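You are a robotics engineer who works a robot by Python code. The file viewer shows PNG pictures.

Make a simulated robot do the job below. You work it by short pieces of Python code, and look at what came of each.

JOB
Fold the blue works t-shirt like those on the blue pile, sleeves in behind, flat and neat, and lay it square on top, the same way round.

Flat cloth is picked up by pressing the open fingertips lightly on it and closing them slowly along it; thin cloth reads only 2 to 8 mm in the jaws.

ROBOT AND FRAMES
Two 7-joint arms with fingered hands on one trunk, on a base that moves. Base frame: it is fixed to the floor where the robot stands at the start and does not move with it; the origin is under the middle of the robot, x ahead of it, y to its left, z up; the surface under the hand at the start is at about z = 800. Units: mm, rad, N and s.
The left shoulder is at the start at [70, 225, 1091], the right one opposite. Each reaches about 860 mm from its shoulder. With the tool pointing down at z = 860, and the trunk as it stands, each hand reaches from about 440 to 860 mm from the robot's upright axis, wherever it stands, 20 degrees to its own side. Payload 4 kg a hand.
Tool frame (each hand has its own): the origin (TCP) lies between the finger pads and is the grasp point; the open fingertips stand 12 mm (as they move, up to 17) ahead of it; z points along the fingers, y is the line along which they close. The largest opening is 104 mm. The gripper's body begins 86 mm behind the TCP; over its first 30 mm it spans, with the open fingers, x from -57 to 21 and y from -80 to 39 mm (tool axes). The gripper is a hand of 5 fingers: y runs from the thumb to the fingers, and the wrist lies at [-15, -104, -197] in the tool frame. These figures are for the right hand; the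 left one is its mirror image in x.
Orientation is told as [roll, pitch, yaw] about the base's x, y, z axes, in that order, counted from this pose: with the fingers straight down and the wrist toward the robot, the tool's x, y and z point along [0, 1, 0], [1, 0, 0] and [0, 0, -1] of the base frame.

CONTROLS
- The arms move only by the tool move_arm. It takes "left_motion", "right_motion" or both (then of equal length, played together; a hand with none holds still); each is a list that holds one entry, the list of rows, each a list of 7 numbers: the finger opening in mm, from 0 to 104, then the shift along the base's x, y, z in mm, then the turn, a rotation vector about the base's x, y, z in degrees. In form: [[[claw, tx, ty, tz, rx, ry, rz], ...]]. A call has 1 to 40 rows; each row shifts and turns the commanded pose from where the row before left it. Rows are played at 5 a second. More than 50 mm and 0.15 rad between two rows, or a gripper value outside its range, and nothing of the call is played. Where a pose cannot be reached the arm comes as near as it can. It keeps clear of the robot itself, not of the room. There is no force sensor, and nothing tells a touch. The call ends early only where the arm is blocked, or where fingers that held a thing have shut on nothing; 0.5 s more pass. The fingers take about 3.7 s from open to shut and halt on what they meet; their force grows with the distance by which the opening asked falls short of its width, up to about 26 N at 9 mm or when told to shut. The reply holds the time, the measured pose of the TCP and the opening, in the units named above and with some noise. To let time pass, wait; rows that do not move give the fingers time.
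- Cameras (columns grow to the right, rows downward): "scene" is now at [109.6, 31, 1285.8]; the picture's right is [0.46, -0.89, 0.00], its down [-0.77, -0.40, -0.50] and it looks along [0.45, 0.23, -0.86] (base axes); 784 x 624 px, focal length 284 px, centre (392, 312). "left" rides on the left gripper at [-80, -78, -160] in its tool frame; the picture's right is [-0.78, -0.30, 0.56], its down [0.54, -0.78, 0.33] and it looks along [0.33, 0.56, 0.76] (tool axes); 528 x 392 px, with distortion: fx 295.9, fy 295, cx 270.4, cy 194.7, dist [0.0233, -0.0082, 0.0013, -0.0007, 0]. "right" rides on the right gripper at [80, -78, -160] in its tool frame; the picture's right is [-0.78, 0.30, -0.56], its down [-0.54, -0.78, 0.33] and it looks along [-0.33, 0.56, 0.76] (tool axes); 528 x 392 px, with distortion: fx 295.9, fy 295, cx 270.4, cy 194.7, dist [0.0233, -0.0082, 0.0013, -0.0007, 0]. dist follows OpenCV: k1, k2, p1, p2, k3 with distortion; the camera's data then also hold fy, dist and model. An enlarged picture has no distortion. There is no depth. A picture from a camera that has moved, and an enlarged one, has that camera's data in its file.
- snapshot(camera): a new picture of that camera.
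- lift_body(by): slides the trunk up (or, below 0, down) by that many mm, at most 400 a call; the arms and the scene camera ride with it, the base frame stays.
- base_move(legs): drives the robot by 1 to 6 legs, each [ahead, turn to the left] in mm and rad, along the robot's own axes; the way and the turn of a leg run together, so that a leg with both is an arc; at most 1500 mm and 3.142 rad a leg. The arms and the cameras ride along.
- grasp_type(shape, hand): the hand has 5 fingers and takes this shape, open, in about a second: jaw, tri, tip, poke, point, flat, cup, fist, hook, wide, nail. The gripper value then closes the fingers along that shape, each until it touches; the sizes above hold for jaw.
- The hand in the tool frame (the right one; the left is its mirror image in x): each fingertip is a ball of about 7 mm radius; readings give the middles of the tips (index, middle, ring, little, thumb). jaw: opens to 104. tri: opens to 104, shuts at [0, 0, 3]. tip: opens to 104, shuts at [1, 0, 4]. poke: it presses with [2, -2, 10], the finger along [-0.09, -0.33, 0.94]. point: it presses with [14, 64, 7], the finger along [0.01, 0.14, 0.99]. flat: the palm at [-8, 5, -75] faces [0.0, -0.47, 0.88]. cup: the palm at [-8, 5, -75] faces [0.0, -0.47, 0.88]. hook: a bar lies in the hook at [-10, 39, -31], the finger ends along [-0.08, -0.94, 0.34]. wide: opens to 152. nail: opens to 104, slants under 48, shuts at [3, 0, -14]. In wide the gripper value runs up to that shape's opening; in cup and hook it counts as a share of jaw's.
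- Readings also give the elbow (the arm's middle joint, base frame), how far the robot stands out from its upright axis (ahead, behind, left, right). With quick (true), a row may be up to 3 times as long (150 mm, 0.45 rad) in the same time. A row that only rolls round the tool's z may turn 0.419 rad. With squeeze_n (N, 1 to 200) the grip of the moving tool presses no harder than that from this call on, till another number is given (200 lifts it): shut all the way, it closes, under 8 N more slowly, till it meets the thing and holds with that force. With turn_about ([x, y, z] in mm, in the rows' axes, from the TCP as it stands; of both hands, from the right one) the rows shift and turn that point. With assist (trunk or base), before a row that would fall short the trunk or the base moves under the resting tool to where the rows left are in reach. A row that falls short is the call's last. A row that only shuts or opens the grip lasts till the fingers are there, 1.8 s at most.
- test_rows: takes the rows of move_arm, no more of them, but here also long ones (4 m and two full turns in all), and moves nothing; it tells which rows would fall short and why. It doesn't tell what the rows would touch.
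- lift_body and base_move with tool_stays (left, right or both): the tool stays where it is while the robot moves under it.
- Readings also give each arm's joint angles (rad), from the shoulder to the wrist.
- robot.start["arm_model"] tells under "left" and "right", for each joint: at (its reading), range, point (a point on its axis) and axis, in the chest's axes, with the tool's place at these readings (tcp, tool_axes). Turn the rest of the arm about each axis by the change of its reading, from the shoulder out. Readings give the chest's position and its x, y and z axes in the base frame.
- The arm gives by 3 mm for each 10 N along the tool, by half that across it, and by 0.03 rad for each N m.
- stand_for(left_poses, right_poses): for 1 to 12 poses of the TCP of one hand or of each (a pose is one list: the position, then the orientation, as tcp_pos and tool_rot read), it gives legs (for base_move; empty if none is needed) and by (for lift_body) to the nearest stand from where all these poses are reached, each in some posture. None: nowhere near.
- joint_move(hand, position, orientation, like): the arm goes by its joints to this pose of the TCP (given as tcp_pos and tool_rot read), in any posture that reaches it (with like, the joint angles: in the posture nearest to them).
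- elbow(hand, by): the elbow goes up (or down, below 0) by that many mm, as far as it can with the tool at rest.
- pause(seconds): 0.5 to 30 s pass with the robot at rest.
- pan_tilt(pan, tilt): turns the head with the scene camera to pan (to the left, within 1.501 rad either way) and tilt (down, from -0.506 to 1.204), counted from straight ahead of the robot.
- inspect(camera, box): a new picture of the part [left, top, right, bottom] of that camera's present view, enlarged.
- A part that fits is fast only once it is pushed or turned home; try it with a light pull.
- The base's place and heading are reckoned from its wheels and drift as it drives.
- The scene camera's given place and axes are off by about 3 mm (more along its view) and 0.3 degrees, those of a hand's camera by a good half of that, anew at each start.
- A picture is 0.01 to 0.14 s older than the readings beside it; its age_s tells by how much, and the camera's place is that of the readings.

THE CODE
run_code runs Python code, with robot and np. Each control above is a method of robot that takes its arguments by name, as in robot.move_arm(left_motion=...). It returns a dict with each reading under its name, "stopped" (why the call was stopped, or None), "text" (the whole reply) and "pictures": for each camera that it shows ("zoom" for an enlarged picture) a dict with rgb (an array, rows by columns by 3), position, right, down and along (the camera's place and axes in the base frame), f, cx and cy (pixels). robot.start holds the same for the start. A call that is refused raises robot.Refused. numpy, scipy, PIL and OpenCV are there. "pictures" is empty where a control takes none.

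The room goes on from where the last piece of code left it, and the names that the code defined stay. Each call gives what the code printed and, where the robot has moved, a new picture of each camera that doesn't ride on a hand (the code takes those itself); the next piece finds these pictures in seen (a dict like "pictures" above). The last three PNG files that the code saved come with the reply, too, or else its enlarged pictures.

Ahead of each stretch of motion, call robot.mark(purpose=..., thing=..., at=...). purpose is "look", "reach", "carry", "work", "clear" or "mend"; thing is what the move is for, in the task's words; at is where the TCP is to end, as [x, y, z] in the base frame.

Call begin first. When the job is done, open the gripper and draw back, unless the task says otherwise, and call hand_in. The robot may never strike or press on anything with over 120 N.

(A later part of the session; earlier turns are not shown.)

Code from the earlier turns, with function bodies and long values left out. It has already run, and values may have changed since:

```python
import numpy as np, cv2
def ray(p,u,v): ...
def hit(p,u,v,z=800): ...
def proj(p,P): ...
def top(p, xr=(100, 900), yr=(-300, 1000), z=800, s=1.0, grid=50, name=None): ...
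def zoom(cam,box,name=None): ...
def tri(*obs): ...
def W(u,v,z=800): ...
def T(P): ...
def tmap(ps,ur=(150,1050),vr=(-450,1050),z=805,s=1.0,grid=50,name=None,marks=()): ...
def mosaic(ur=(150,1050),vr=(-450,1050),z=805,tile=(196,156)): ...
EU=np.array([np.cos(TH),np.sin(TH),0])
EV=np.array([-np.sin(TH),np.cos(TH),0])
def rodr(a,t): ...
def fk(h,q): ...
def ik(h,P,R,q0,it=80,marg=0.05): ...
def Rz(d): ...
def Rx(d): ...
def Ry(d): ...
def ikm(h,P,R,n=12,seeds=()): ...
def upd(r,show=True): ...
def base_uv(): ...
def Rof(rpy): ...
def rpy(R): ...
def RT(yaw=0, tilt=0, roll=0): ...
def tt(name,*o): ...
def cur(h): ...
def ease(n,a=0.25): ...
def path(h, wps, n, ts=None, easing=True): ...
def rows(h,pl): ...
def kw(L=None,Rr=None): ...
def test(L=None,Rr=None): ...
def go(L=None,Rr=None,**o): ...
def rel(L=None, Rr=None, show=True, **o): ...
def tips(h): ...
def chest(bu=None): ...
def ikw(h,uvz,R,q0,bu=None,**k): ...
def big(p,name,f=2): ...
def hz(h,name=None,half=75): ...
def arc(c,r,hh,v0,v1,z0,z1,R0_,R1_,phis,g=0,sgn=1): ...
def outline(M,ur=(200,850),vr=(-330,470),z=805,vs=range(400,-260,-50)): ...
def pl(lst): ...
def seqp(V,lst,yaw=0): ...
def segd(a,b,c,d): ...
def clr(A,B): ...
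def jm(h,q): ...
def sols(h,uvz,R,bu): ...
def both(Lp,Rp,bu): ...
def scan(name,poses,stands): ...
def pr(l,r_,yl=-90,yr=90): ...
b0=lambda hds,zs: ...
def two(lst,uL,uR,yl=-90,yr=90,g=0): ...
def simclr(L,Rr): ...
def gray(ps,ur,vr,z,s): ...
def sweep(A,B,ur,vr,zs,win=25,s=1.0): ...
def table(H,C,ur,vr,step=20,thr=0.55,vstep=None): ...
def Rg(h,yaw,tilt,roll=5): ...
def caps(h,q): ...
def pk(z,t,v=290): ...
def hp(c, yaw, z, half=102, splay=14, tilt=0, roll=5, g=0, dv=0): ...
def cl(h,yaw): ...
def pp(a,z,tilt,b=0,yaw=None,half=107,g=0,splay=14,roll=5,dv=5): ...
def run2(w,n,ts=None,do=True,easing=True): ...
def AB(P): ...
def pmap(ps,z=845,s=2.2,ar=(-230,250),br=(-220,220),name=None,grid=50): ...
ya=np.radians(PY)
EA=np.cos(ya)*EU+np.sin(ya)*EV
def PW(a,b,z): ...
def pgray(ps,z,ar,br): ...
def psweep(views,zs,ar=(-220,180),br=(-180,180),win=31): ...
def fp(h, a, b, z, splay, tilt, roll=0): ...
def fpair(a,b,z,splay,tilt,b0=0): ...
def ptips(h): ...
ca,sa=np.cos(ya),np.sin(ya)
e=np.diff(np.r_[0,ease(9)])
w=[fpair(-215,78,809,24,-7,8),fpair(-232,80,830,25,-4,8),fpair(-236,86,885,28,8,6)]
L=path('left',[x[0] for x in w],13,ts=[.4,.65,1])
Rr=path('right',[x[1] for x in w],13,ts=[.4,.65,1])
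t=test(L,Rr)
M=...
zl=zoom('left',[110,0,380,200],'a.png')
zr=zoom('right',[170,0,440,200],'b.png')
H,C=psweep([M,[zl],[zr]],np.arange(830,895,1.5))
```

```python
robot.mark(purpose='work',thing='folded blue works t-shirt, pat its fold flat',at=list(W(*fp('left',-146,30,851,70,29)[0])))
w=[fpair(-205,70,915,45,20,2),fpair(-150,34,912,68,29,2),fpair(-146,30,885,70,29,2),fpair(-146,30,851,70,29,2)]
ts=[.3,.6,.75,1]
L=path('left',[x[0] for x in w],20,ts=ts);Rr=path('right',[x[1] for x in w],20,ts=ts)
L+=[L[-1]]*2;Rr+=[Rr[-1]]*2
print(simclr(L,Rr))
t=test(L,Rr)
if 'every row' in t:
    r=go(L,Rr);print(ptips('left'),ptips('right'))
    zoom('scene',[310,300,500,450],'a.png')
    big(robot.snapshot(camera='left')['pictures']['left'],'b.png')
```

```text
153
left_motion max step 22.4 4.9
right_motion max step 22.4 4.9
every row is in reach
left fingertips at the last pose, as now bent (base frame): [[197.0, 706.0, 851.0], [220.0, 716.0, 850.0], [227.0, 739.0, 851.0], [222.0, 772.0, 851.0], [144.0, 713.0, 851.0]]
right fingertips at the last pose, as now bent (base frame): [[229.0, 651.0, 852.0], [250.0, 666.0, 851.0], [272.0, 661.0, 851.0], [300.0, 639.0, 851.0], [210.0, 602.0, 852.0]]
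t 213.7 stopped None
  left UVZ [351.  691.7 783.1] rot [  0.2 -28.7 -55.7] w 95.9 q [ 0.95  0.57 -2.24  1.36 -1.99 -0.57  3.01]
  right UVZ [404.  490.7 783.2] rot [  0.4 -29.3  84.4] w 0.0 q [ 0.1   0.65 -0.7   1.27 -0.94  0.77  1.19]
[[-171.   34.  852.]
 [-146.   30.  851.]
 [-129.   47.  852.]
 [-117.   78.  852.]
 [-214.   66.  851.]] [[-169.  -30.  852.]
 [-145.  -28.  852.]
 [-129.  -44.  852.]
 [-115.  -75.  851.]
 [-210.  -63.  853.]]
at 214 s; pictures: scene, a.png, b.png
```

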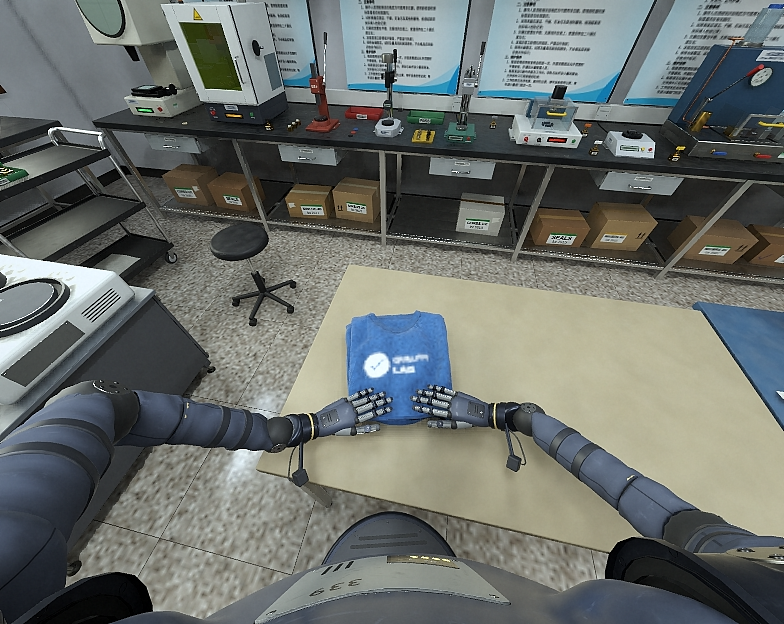

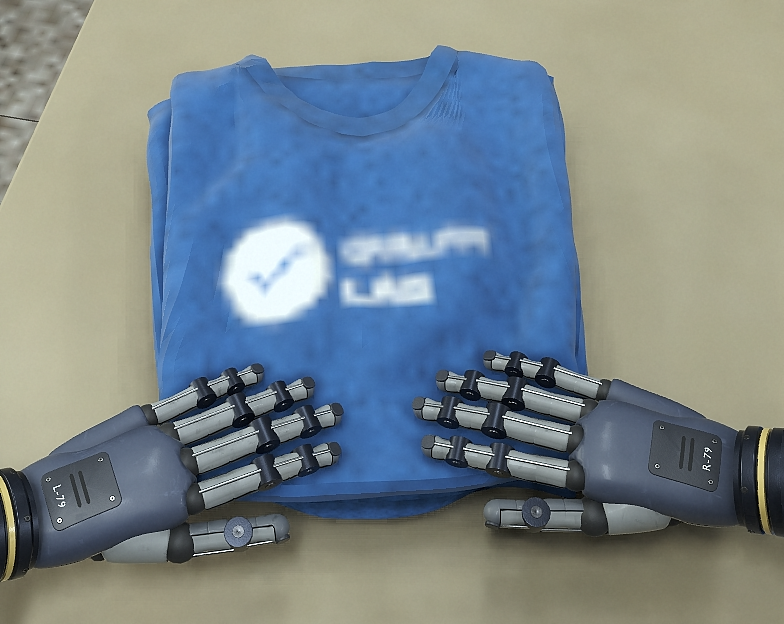

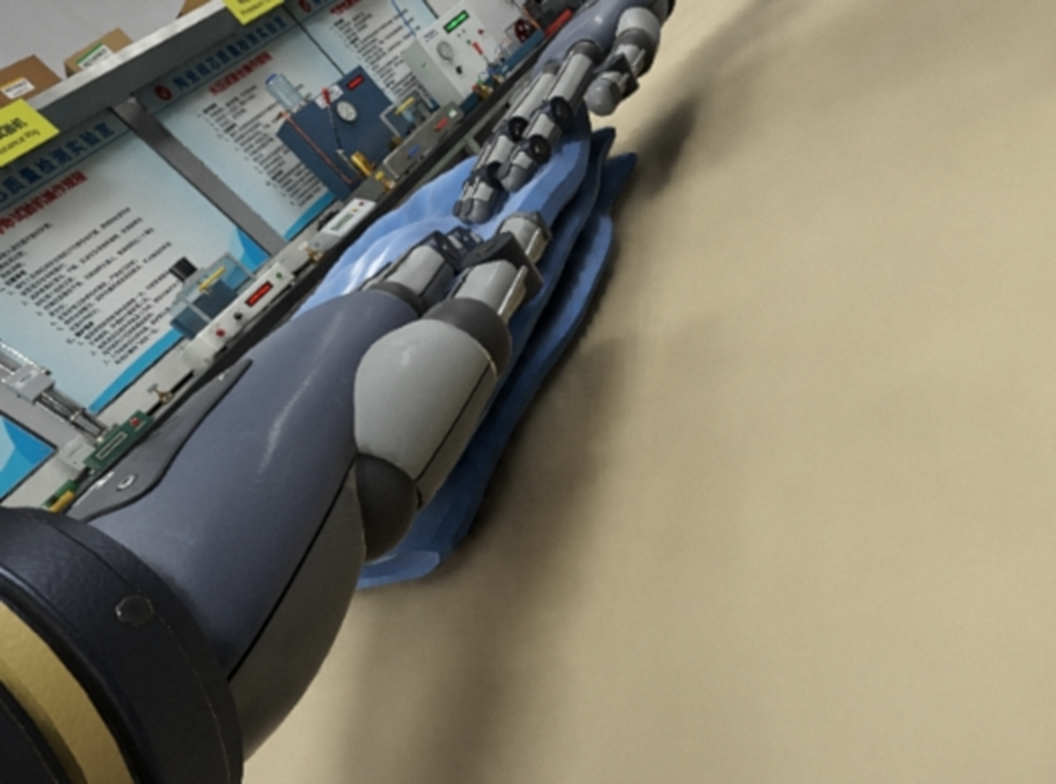

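```python
r=rel([(104,0,0,-3),(104,0,0,-2),(104,0,0,0),(104,0,0,0)],[(104,0,0,-3),(104,0,0,-2),(104,0,0,0),(104,0,0,0)])
print(ptips('left')[:,2],ptips('right')[:,2])
robot.mark(purpose='work',thing='folded blue works t-shirt, pat its sides flat',at=list(W(*fp('left',-45,55,915,55,29)[0])))
w=[fpair(-146,30,890,70,29,2),fpair(-120,40,912,64,29,2),fpair(-45,55,915,55,29,2)]
ts=[.35,.55,1]
L=path('left',[x[0] for x in w],13,ts=ts);Rr=path('right',[x[1] for x in w],13,ts=ts)
t=test(L,Rr)
if 'every row' in t:
    r=go(L,Rr)
    M=mosaic(ur=(250,900),vr=(400,900),tile=(131,104));pmap(M,z=829,ar=(-240,240),s=2,name='a.png')
    ql=robot.snapshot(camera='left')['pictures']['left'];qr=robot.snapshot(camera='right')['pictures']['right']
    big(ql,'b.png');big(qr,'c.png')
```

```text
t 215.6 stopped None
  left UVZ [350.9 691.5 778.1] rot [  0.2 -28.7 -55.7] w 95.9 q [ 0.95  0.55 -2.26  1.34 -1.97 -0.6   3.01]
  right UVZ [403.6 490.5 778.2] rot [  0.3 -29.3  84.4] w 0.0 q [ 0.1   0.64 -0.69  1.25 -0.94  0.78  1.18]
[847. 846. 846. 847. 846.] [853. 847. 848. 847. 848.]
left_motion max step 14.5 2.7
right_motion max step 14.5 2.7
every row is in reach
left fingertips at the last pose, as now bent (base frame): [[275.0, 775.0, 915.0], [294.0, 791.0, 915.0], [295.0, 815.0, 916.0], [281.0, 845.0, 914.0], [222.0, 767.0, 915.0]]
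right fingertips at the last pose, as now bent (base frame): [[326.0, 687.0, 919.0], [349.0, 695.0, 915.0], [370.0, 684.0, 916.0], [391.0, 657.0, 916.0], [294.0, 644.0, 915.0]]
t 218.8 stopped None
  left UVZ [429.3 724.6 846.4] rot [ -0.5 -28.9 -40.2] w 95.9 q [ 0.98  0.69 -2.01  1.5  -1.63 -0.39  2.76]
  right UVZ [487.2 499.3 846.1] rot [  0.  -28.7  69.3] w 95.9 q [ 0.2   0.74 -0.74  1.44 -0.98  0.46  1.52]
at 219 s; pictures: scene, a.png, b.png, c.png
```

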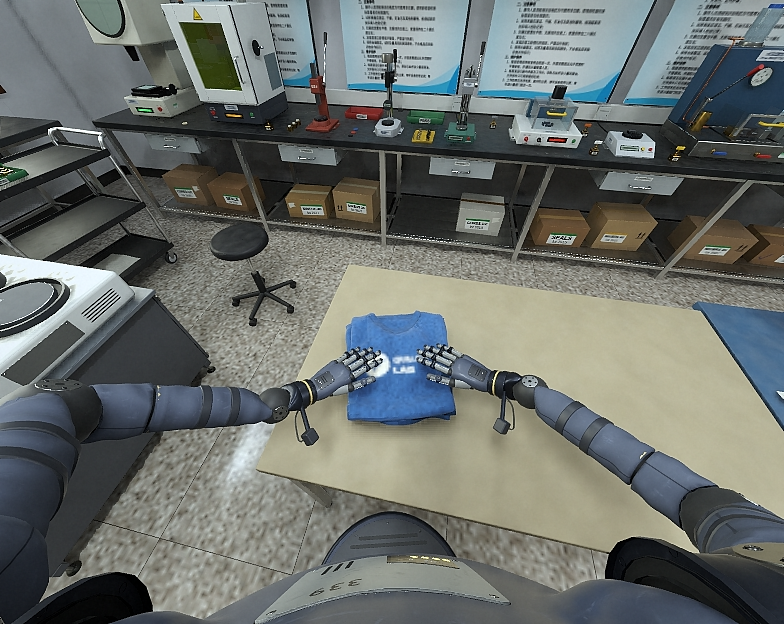

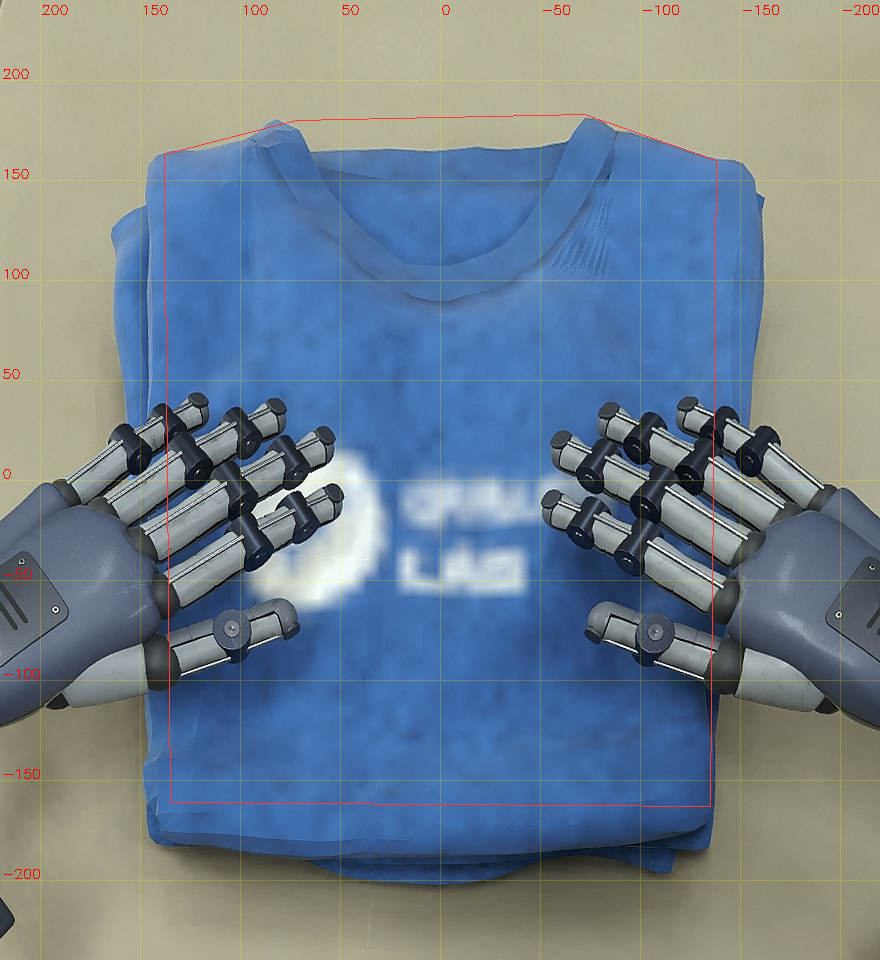

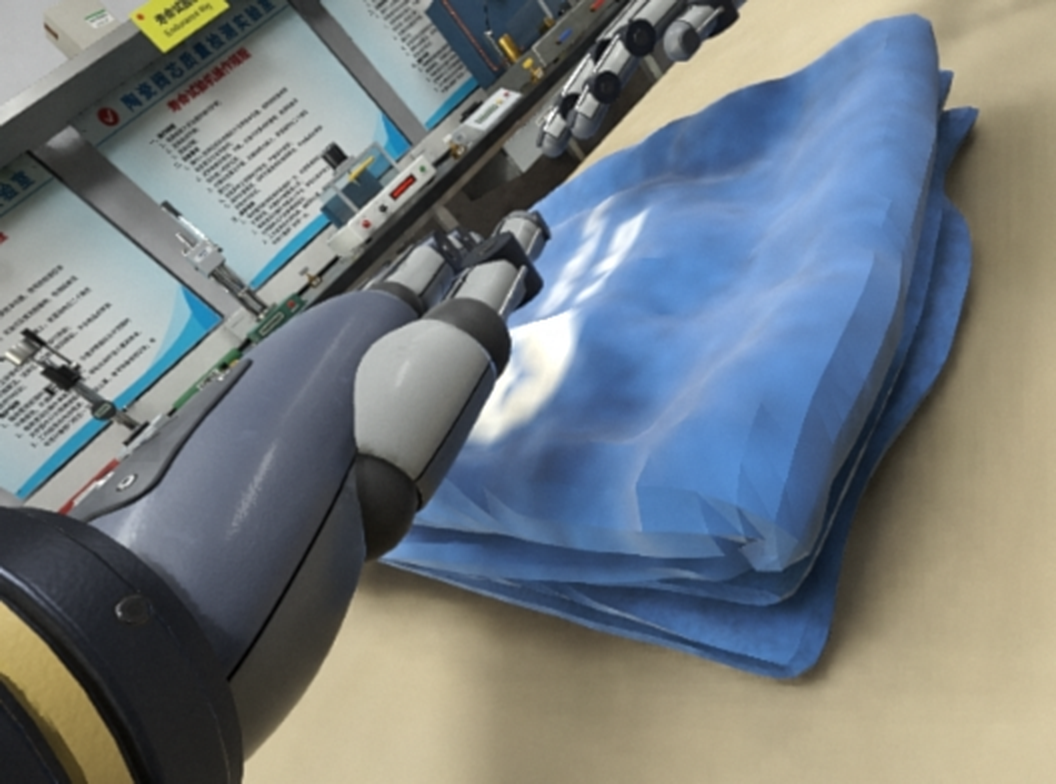

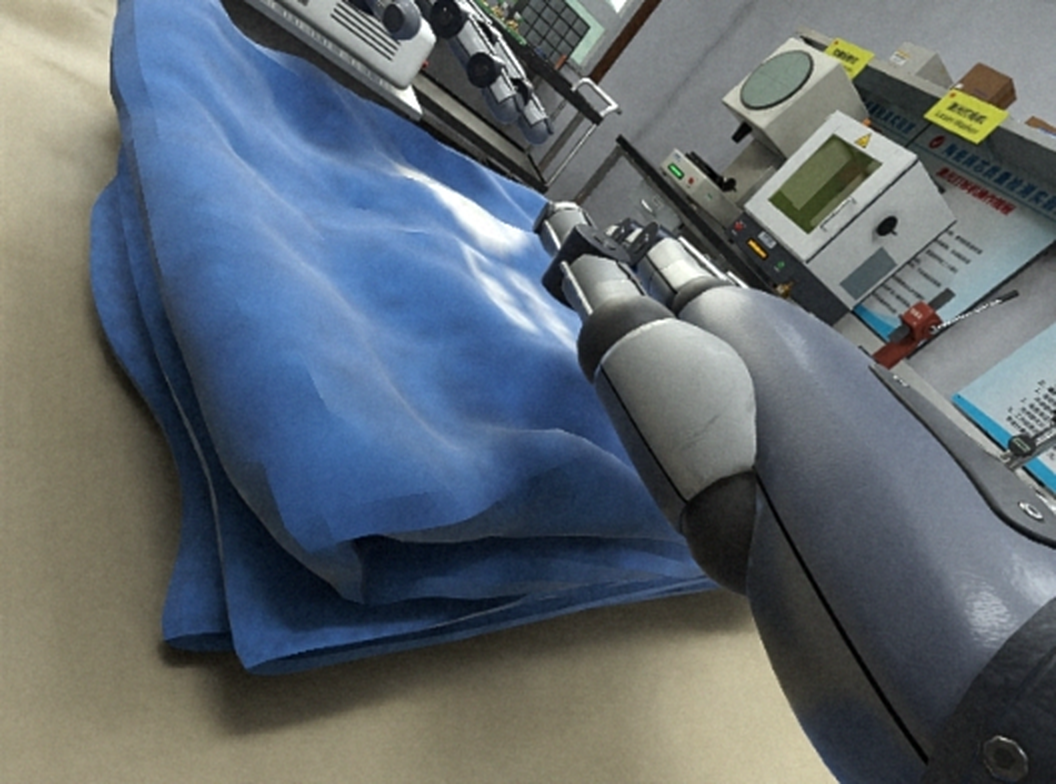

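```python
zl=zoom('left',[230,0,528,345],'a.png');zr=zoom('right',[20,0,360,345],'b.png')
H,C=psweep([M,[zl],[zr]],np.arange(830,895,1.5),win=27);table(H[220:],C[220:],(-220,-40),(-180,180),thr=0.45,step=15,vstep=20)
for nm,p,uv in (('right corner in L',ql,(905/2,15/2)),('right side in L',ql,(690/2,115/2)),('left side in R',qr,(330/2,70/2)),('left side in R',qr,(450/2,145/2))):
    print(nm,[AB(hit(p,*uv,z=z)).tolist() for z in (860,870,880)])
```

```text
170  150  130  110   90   70   50   30   10  -10  -30  -50  -70  -90 -110 -130 -150 -170
 -50  857    .    .  843  833    .  864  891  860  858  860    .    .    .  836    .    .  834
 -65    .  849    .  839  849    .  867  891  860  860  861    .  861  836  849  863    .    .
 -80    .    .    .  831  858  851  867  861  860  860  863    .  881    .    .    .    .    .
 -95    .    .  864  830  875  882  858  864    .  863  860    .  851  872  860    .    .    .
-110    .  852  864  860    .    .    .    .  854    .    .  870  849    .  854    .    .    .
-125    .  852  863  860  867  840  855    .    .    .    .    .  849  839  843    .    .    .
-140    .    .  863  843  846  849    .    .    .    .    .    .    .    .  864    .    .    .
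-155    .    .    .  848    .    .    .    .    .  867  843  843  830  833  830    .    .    .
-170    .  848  860  849  830  831  830  840  845  858  830  830  830  882  860    .    .    .
-185    .    .    .  890  885  875  837  849  851  833  830  882  884  882    .    .    .    .
-200    .    .    .    .  890  894  858  864  860  870    .    .  887  894    .    .    .    .
-215    .    .    .    .    .    .    .    .    .  881    .    .    .    .    .    .    .    .
right corner in L [[-175.0, -123.0, 860.0], [-183.0, -88.0, 870.0], [-192.0, -53.0, 880.0]]
right side in L [[-50.0, -163.0, 860.0], [-72.0, -124.0, 870.0], [-94.0, -85.0, 880.0]]
left side in R [[-92.0, 172.0, 860.0], [-109.0, 132.0, 870.0], [-127.0, 92.0, 880.0]]
left side in R [[-2.0, 169.0, 860.0], [-30.0, 129.0, 870.0], [-58.0, 89.0, 880.0]]
at 219 s; pictures: a.png, b.png
```

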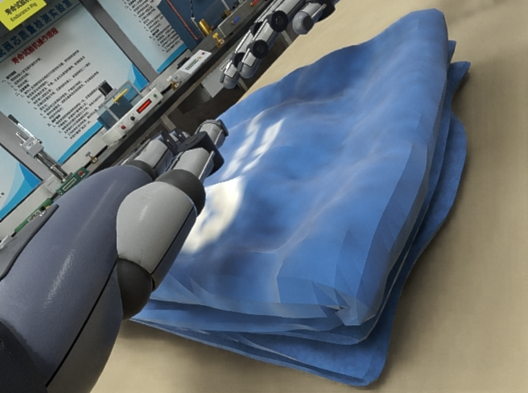

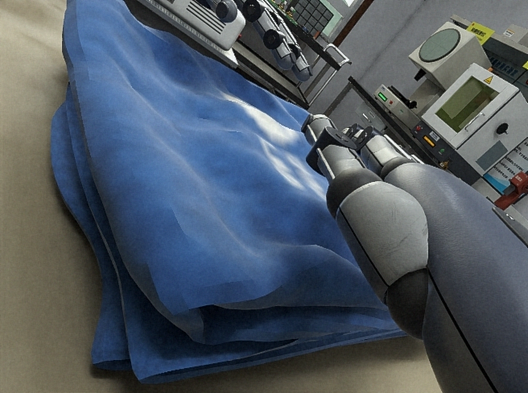

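```python
robot.mark(purpose='work',thing='folded blue works t-shirt, pat its sides flat',at=list(W(*fp('left',-20,48,848,58,29)[0])))
w=[fpair(-22,50,890,58,29,2),fpair(-20,48,848,58,29,2)]
L=path('left',[x[0] for x in w],9);Rr=path('right',[x[1] for x in w],9)
L+=[L[-1]]*2;Rr+=[Rr[-1]]*2
t=test(L,Rr)
if 'every row' in t:
    r=go(L,Rr);print(ptips('left')[:,2],ptips('right')[:,2])
    robot.mark(purpose='work',thing='folded blue works t-shirt, pat its shoulders flat',at=list(W(*fp('left',75,120,915,60,15)[0])))
    w=[fpair(-20,48,890,58,29,2),fpair(5,65,915,58,26,2),fpair(75,120,915,60,15,2)]
    ts=[.33,.55,1]
    L=path('left',[x[0] for x in w],14,ts=ts);Rr=path('right',[x[1] for x in w],14,ts=ts)
    t=test(L,Rr)
    if 'every row' in t:
        r=go(L,Rr)
        M=mosaic(ur=(250,900),vr=(400,900),tile=(131,104));pmap(M,z=840,ar=(-240,240),s=2,name='a.png')
        ql=robot.snapshot(camera='left')['pictures']['left'];qr=robot.snapshot(camera='right')['pictures']['right']
        big(ql,'b.png');big(qr,'c.png')
```

```text
left_motion max step 10.7 0.9
right_motion max step 10.7 0.9
left hand would fall short: row 6, 8 (row 6: joint 3, 7 at its end (1 is at the shoulder); short by 11.0 mm and 0.017 rad; another posture of the arm reaches the last pose; with assist the robot looks for a place from which the rows are in reach)
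left fingertips at the last pose, as now bent (base frame): [[298.0, 782.0, 848.0], [318.0, 797.0, 848.0], [319.0, 821.0, 848.0], [307.0, 851.0, 848.0], [245.0, 778.0, 848.0]]
right fingertips at the last pose, as now bent (base frame): [[344.0, 703.0, 849.0], [367.0, 714.0, 849.0], [388.0, 704.0, 849.0], [410.0, 678.0, 848.0], [315.0, 659.0, 849.0]]
at 219 s; pictures: scene
```

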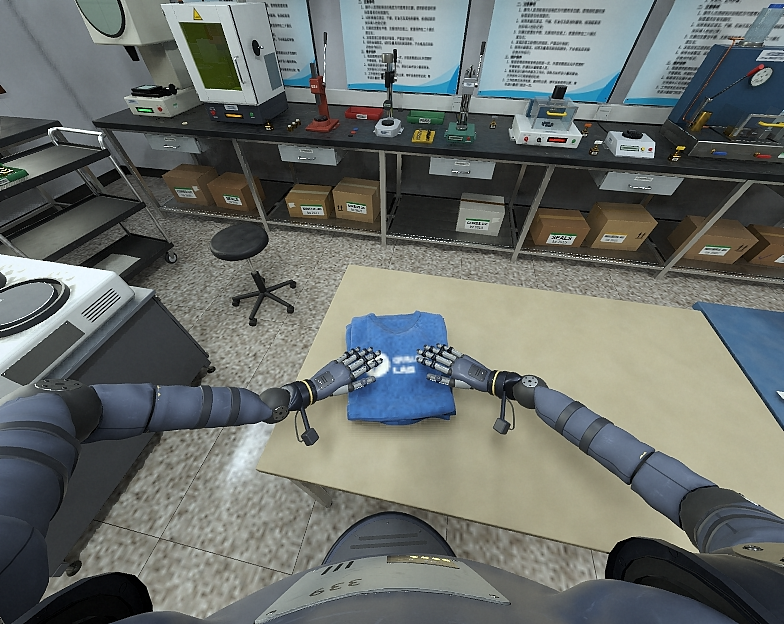

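```python
for sp,tl in ((45,29),(38,29),(30,29),(45,26)):
    w=[fpair(-18,58,890,sp,tl,2),fpair(-12,60,848,sp,tl,2),fpair(-12,60,900,sp,tl,2),fpair(105,68,905,sp,tl,2),fpair(112,66,848,sp,tl,2)]
    ts=[.2,.35,.5,.8,1]
    L=path('left',[x[0] for x in w],30,ts=ts,easing=False);Rr=path('right',[x[1] for x in w],30,ts=ts,easing=False)
    print(sp,tl,simclr(L,Rr),[l[:260] for l in robot.test_rows(**kw(L,Rr))['text'].split('\n') if 'fingertips' not in l])
```

```text
45 29 169 ['every row is in reach']
38 29 153 ['every row is in reach']
30 29 132 ['every row is in reach']
45 26 173 ['every row is in reach']
at 219 s; pictures: scene
```

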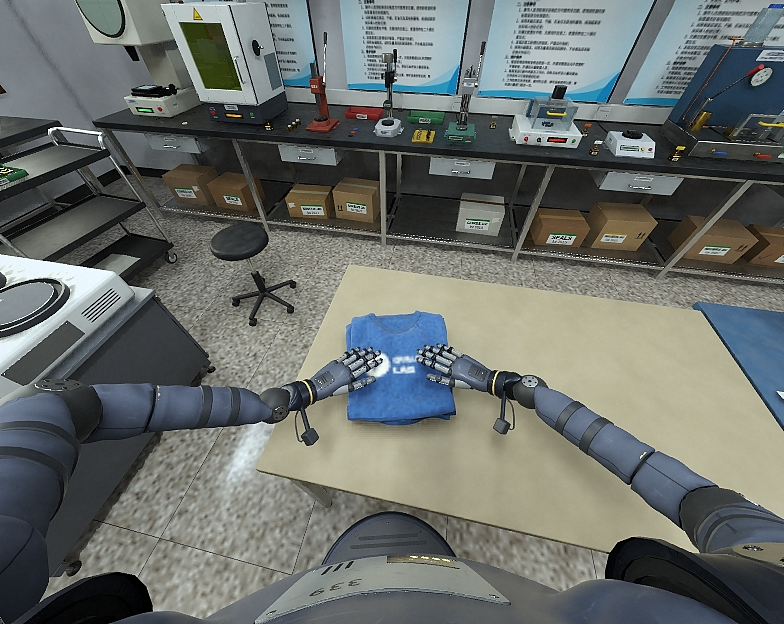

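```python
robot.mark(purpose='work',thing='folded blue works t-shirt, pat its sides flat',at=list(W(*fp('left',-2,56,848,45,29)[0])))
w=[fpair(-6,57,890,45,29,2),fpair(-2,56,848,45,29,2)]
L=path('left',[x[0] for x in w],10);Rr=path('right',[x[1] for x in w],10)
L+=[L[-1]]*2;Rr+=[Rr[-1]]*2
t=test(L,Rr)
if 'every row' in t:
    r=go(L,Rr);print(ptips('left')[:,2],ptips('right')[:,2])
    robot.mark(purpose='work',thing='folded blue works t-shirt, pat its shoulders flat',at=list(W(*fp('left',110,140,915,45,18)[0])))
    w=[fpair(-2,56,890,45,29,2),fpair(25,75,915,45,26,2),fpair(110,140,915,45,18,2)]
    ts=[.33,.55,1]
    L=path('left',[x[0] for x in w],14,ts=ts);Rr=path('right',[x[1] for x in w],14,ts=ts)
    t=test(L,Rr)
    if 'every row' in t:
        r=go(L,Rr)
        M=mosaic(ur=(250,900),vr=(400,900),tile=(131,104));pmap(M,z=840,ar=(-240,240),s=2,name='a.png')
        ql=robot.snapshot(camera='left')['pictures']['left'];qr=robot.snapshot(camera='right')['pictures']['right']
        big(ql,'b.png');big(qr,'c.png')
```

```text
left_motion max step 10.3 2.5
right_motion max step 10.4 2.4
every row is in reach
left fingertips at the last pose, as now bent (base frame): [[313.0, 794.0, 848.0], [330.0, 813.0, 848.0], [325.0, 837.0, 848.0], [306.0, 864.0, 848.0], [263.0, 778.0, 848.0]]
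right fingertips at the last pose, as now bent (base frame): [[362.0, 710.0, 849.0], [387.0, 715.0, 849.0], [405.0, 702.0, 849.0], [421.0, 671.0, 848.0], [323.0, 674.0, 849.0]]
t 221.3 stopped None
  left UVZ [462.5 724.3 780.9] rot [  0.3 -29.4 -30.3] w 95.9 q [ 0.82  0.51 -1.94  1.2  -1.5  -0.5   2.7 ]
  right UVZ [516.8 516.1 781.7] rot [ -0.1 -29.2  59.6] w 95.9 q [ 0.19  0.5  -0.63  1.16 -0.95  0.43  1.32]
[850. 849. 849. 851. 849.] [851. 850. 852. 851. 850.]
left_motion max step 20.5 1.5
right_motion max step 20.5 1.5
every row is in reach
left fingertips at the last pose, as now bent (base frame): [[368.0, 923.0, 916.0], [385.0, 942.0, 913.0], [381.0, 966.0, 915.0], [363.0, 993.0, 921.0], [319.0, 907.0, 925.0]]
right fingertips at the last pose, as now bent (base frame): [[501.0, 696.0, 916.0], [526.0, 701.0, 914.0], [544.0, 686.0, 916.0], [560.0, 656.0, 921.0], [462.0, 660.0, 925.0]]
t 225.2 stopped None
  left UVZ [541.2 839.4 862.5] rot [  0.  -17.9 -30.8] w 0.0 q [ 0.87  0.65 -1.44  1.16 -1.07  0.22  2.12]
  right UVZ [640.5 453.8 862.1] rot [  0.4 -17.9  59.4] w 0.0 q [ 0.68  0.69 -1.01  1.02 -1.08  0.53  1.85]
at 225 s; pictures: scene, a.png, b.png, c.png
```

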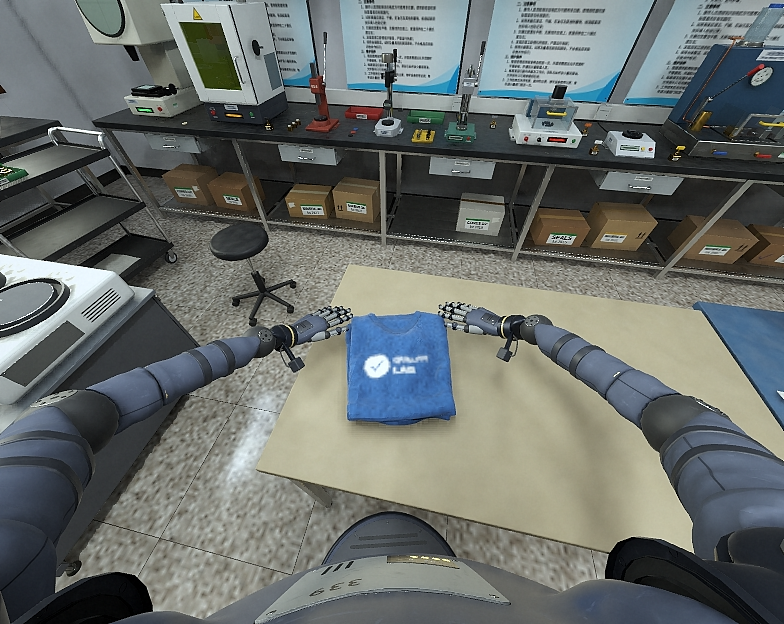

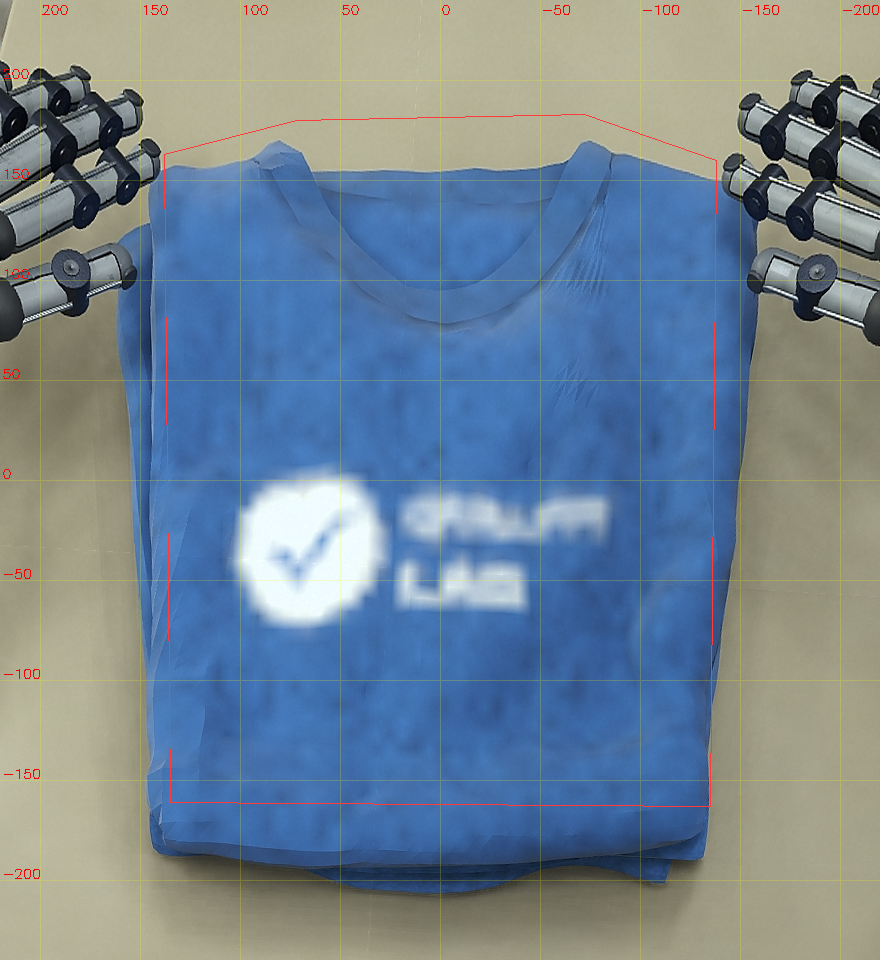

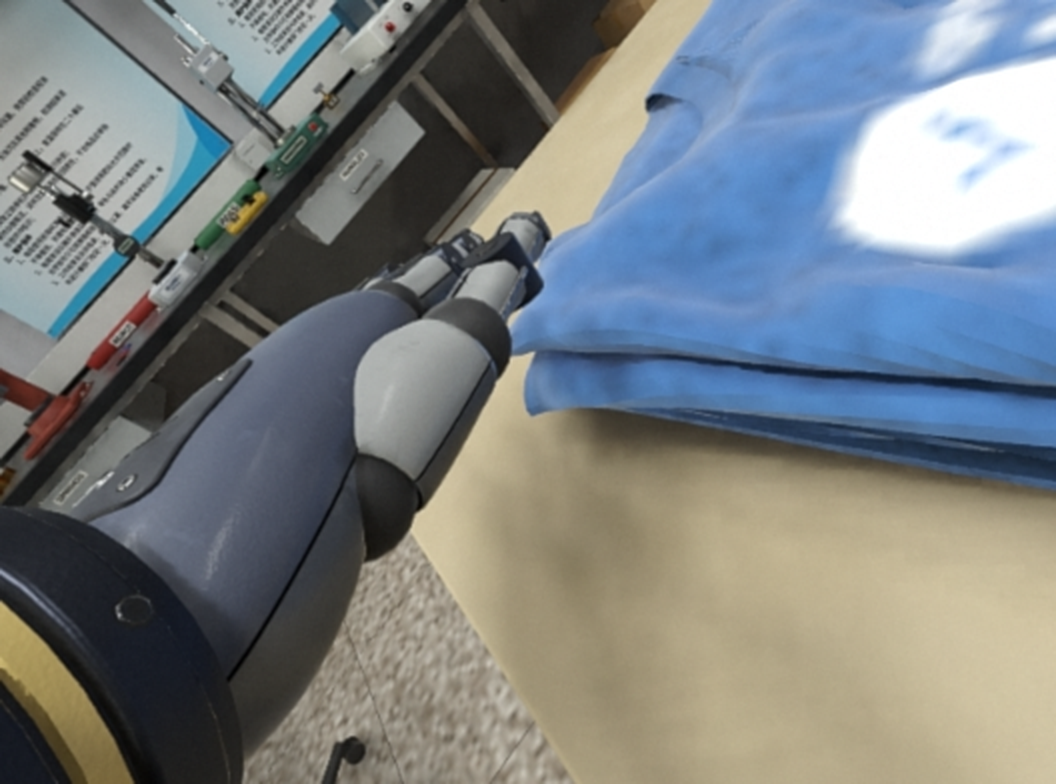

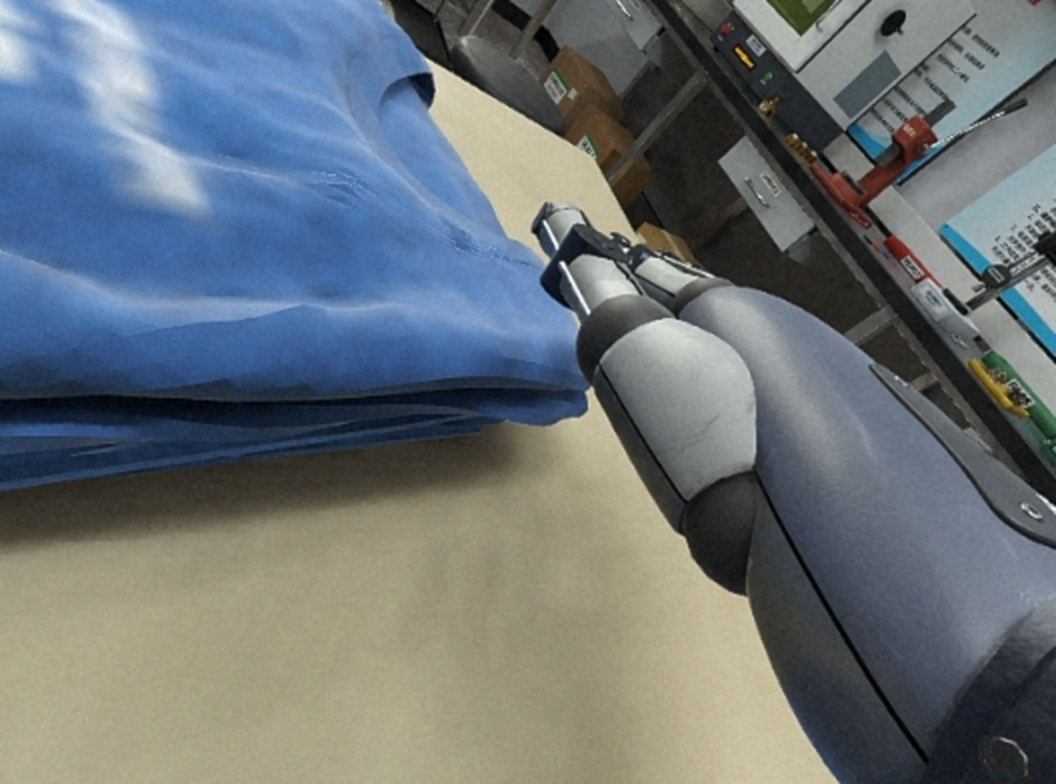

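```python
sl=zoom('scene',[335,305,385,345],'a.png');sr=zoom('scene',[415,300,465,340],'b.png')
def edge_b(p,uv,zs=(825,835,845,855)): return [AB(hit(p,*uv,z=z)).tolist() for z in zs]
print('L lower corner',edge_b(ql,(530/2,413/2)))
print('L lower edge',edge_b(ql,(700/2,408/2)),edge_b(ql,(1000/2,440/2)))
print('L upper edge',edge_b(ql,(515/2,352/2)),edge_b(ql,(700/2,358/2)))
print('R lower corner',edge_b(qr,(545/2,425/2)))
print('R upper edge',edge_b(qr,(560/2,385/2)),edge_b(qr,(300/2,390/2)))
print(AB(ql['position']),AB(qr['position']),AB(M[0]['position']))
```

```text
L lower corner [[125.0, 154.0, 825.0], [111.0, 159.0, 835.0], [97.0, 163.0, 845.0], [83.0, 168.0, 855.0]]
L lower edge [[30.0, 140.0, 825.0], [22.0, 146.0, 835.0], [13.0, 151.0, 845.0], [5.0, 157.0, 855.0]] [[-63.0, 140.0, 825.0], [-65.0, 146.0, 835.0], [-68.0, 151.0, 845.0], [-70.0, 157.0, 855.0]]
L upper edge [[167.0, 117.0, 825.0], [151.0, 124.0, 835.0], [135.0, 131.0, 845.0], [118.0, 138.0, 855.0]] [[40.0, 117.0, 825.0], [32.0, 124.0, 835.0], [23.0, 131.0, 845.0], [14.0, 138.0, 855.0]]
R lower corner [[113.0, -156.0, 825.0], [100.0, -160.0, 835.0], [87.0, -164.0, 845.0], [73.0, -169.0, 855.0]]
R upper edge [[142.0, -135.0, 825.0], [127.0, -140.0, 835.0], [112.0, -146.0, 845.0], [97.0, -151.0, 855.0]] [[0.0, -125.0, 825.0], [-6.0, -131.0, 835.0], [-13.0, -137.0, 845.0], [-19.0, -144.0, 855.0]]
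[-107.  232.  992.] [-107. -228.  991.] [-457.   47. 1556.]
at 225 s; pictures: a.png, b.png
```

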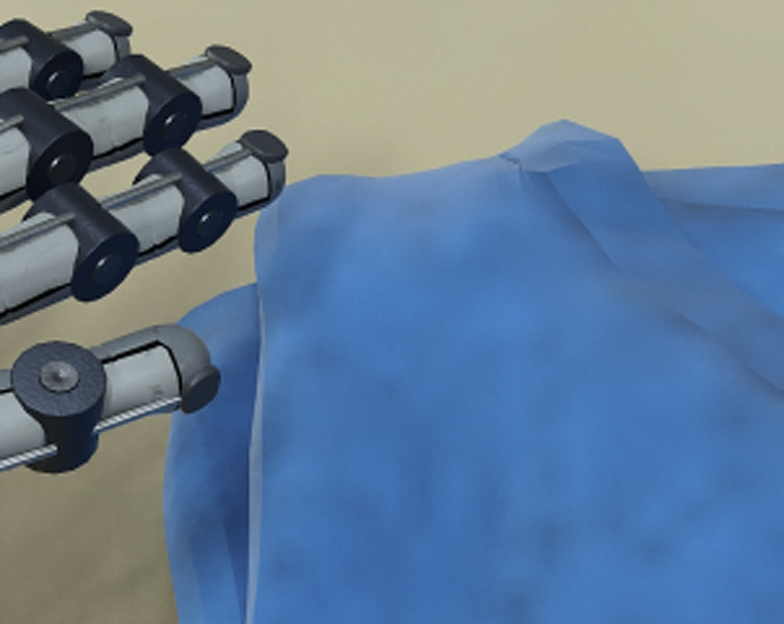

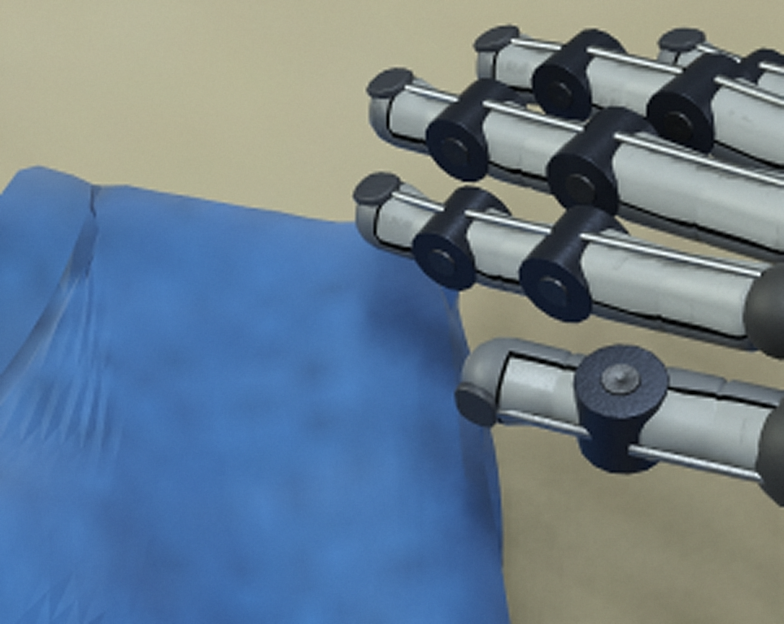

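```python
robot.mark(purpose='work',thing='folded blue works t-shirt, tuck in its hem corners',at=list(W(*fp('left',112,149,837,52,24)[0])))
def fl(a,b,zl_,zr_,sp,tl): return fp('left',a,b,zl_,sp,tl),fp('right',a+3,-b-2,zr_,sp,tl)
w=[fl(111,180,885,882,50,21),fl(112,182,842,837,52,24),fl(112,170,837,831,52,24),fl(112,148,838,833,52,24)]
ts=[.3,.58,.72,1]
L=path('left',[x[0] for x in w],17,ts=ts);Rr=path('right',[x[1] for x in w],17,ts=ts)
t=test(L,Rr)
if 'every row' in t:
    r=go(L,Rr);print(ptips('left'),ptips('right'))
    M=mosaic(ur=(250,900),vr=(400,900),tile=(131,104));pmap(M,z=840,ar=(-240,240),s=2,name='a.png')
    ql=robot.snapshot(camera='left')['pictures']['left'];qr=robot.snapshot(camera='right')['pictures']['right']
    big(ql,'b.png');big(qr,'c.png')
```

```text
left_motion max step 14.5 1.3
right_motion max step 15.0 1.4
right hand would fall short: row 7, 8, 9, 10 (row 7: the arm is stretched; short by 11.0 mm and 0.017 rad; the last pose is in reach with the trunk moved by -150.0 mm; with assist the robot looks for a place from which the rows are in reach)
left fingertips at the last pose, as now bent (base frame): [[365.0, 931.0, 839.0], [383.0, 949.0, 838.0], [382.0, 973.0, 839.0], [368.0, 1002.0, 841.0], [312.0, 922.0, 843.0]]
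right fingertips at the last pose, as now bent (base frame): [[513.0, 684.0, 830.0], [536.0, 694.0, 833.0], [556.0, 680.0, 835.0], [575.0, 652.0, 833.0], [478.0, 643.0, 838.0]]
at 225 s; pictures: scene
```

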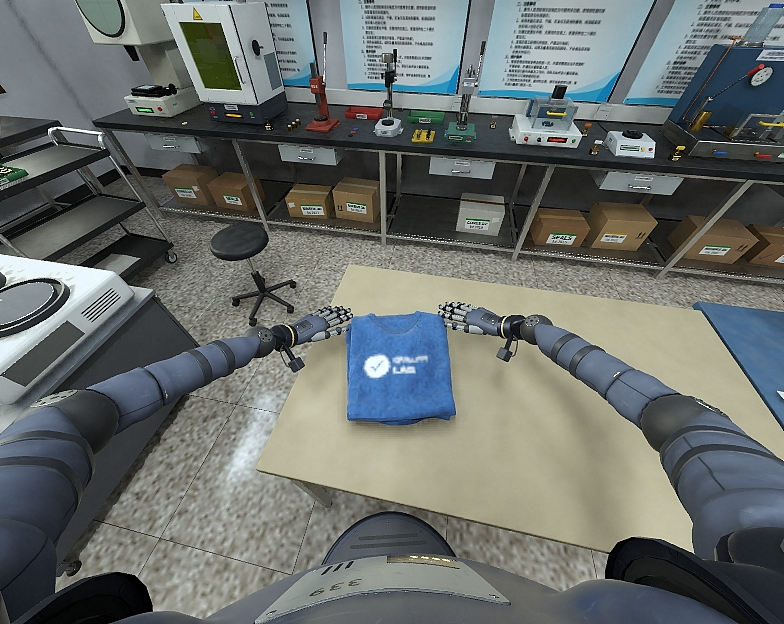

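```python
r=upd(robot.lift_body(by=-60,tool_stays='both'))
L=path('left',[x[0] for x in w],17,ts=ts);Rr=path('right',[x[1] for x in w],17,ts=ts)
t=test(L,Rr)
if 'every row' in t:
    r=go(L,Rr);print(ptips('left'),ptips('right'))
    M=mosaic(ur=(250,900),vr=(400,900),tile=(131,104));pmap(M,z=840,ar=(-240,240),s=2,name='a.png')
    ql=robot.snapshot(camera='left')['pictures']['left'];qr=robot.snapshot(camera='right')['pictures']['right']
    big(ql,'b.png');big(qr,'c.png')
```

```text
t 226.8 stopped None
  left UVZ [541.  840.3 863.5] rot [  0.  -17.9 -30.8] w 0.0 q [ 1.16  0.74 -1.79  1.35 -1.04  0.1   2.35]
  right UVZ [640.6 453.9 862.9] rot [  0.3 -17.9  59.4] w 0.0 q [ 0.75  0.81 -1.08  1.22 -1.2   0.5   2.11]
left_motion max step 14.5 1.3
right_motion max step 14.9 1.4
every row is in reach
left fingertips at the last pose, as now bent (base frame): [[365.0, 930.0, 837.0], [384.0, 948.0, 837.0], [382.0, 972.0, 838.0], [368.0, 1001.0, 840.0], [312.0, 921.0, 842.0]]
right fingertips at the last pose, as now bent (base frame): [[513.0, 684.0, 829.0], [536.0, 694.0, 833.0], [556.0, 680.0, 835.0], [574.0, 652.0, 832.0], [478.0, 643.0, 837.0]]
t 230.6 stopped None
  left UVZ [551.3 851.9 776.1] rot [  0.  -23.9 -37.3] w 0.0 q [ 0.7   0.49 -1.04  0.83 -0.81  0.55  1.48]
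  right UVZ [659.5 442.9 773.8] rot [ -0.2 -23.9  66.7] w 0.0 q [ 0.73  0.46 -0.77  0.46 -0.92  0.91  1.3 ]
[[ 89. 142. 838.]
 [113. 147. 836.]
 [124. 169. 836.]
 [127. 201. 840.]
 [ 38. 160. 843.]] [[  90. -145.  832.]
 [ 116. -148.  834.]
 [ 126. -169.  837.]
 [ 128. -202.  834.]
 [  38. -162.  839.]]
at 232 s; pictures: scene, a.png, b.png, c.png
```

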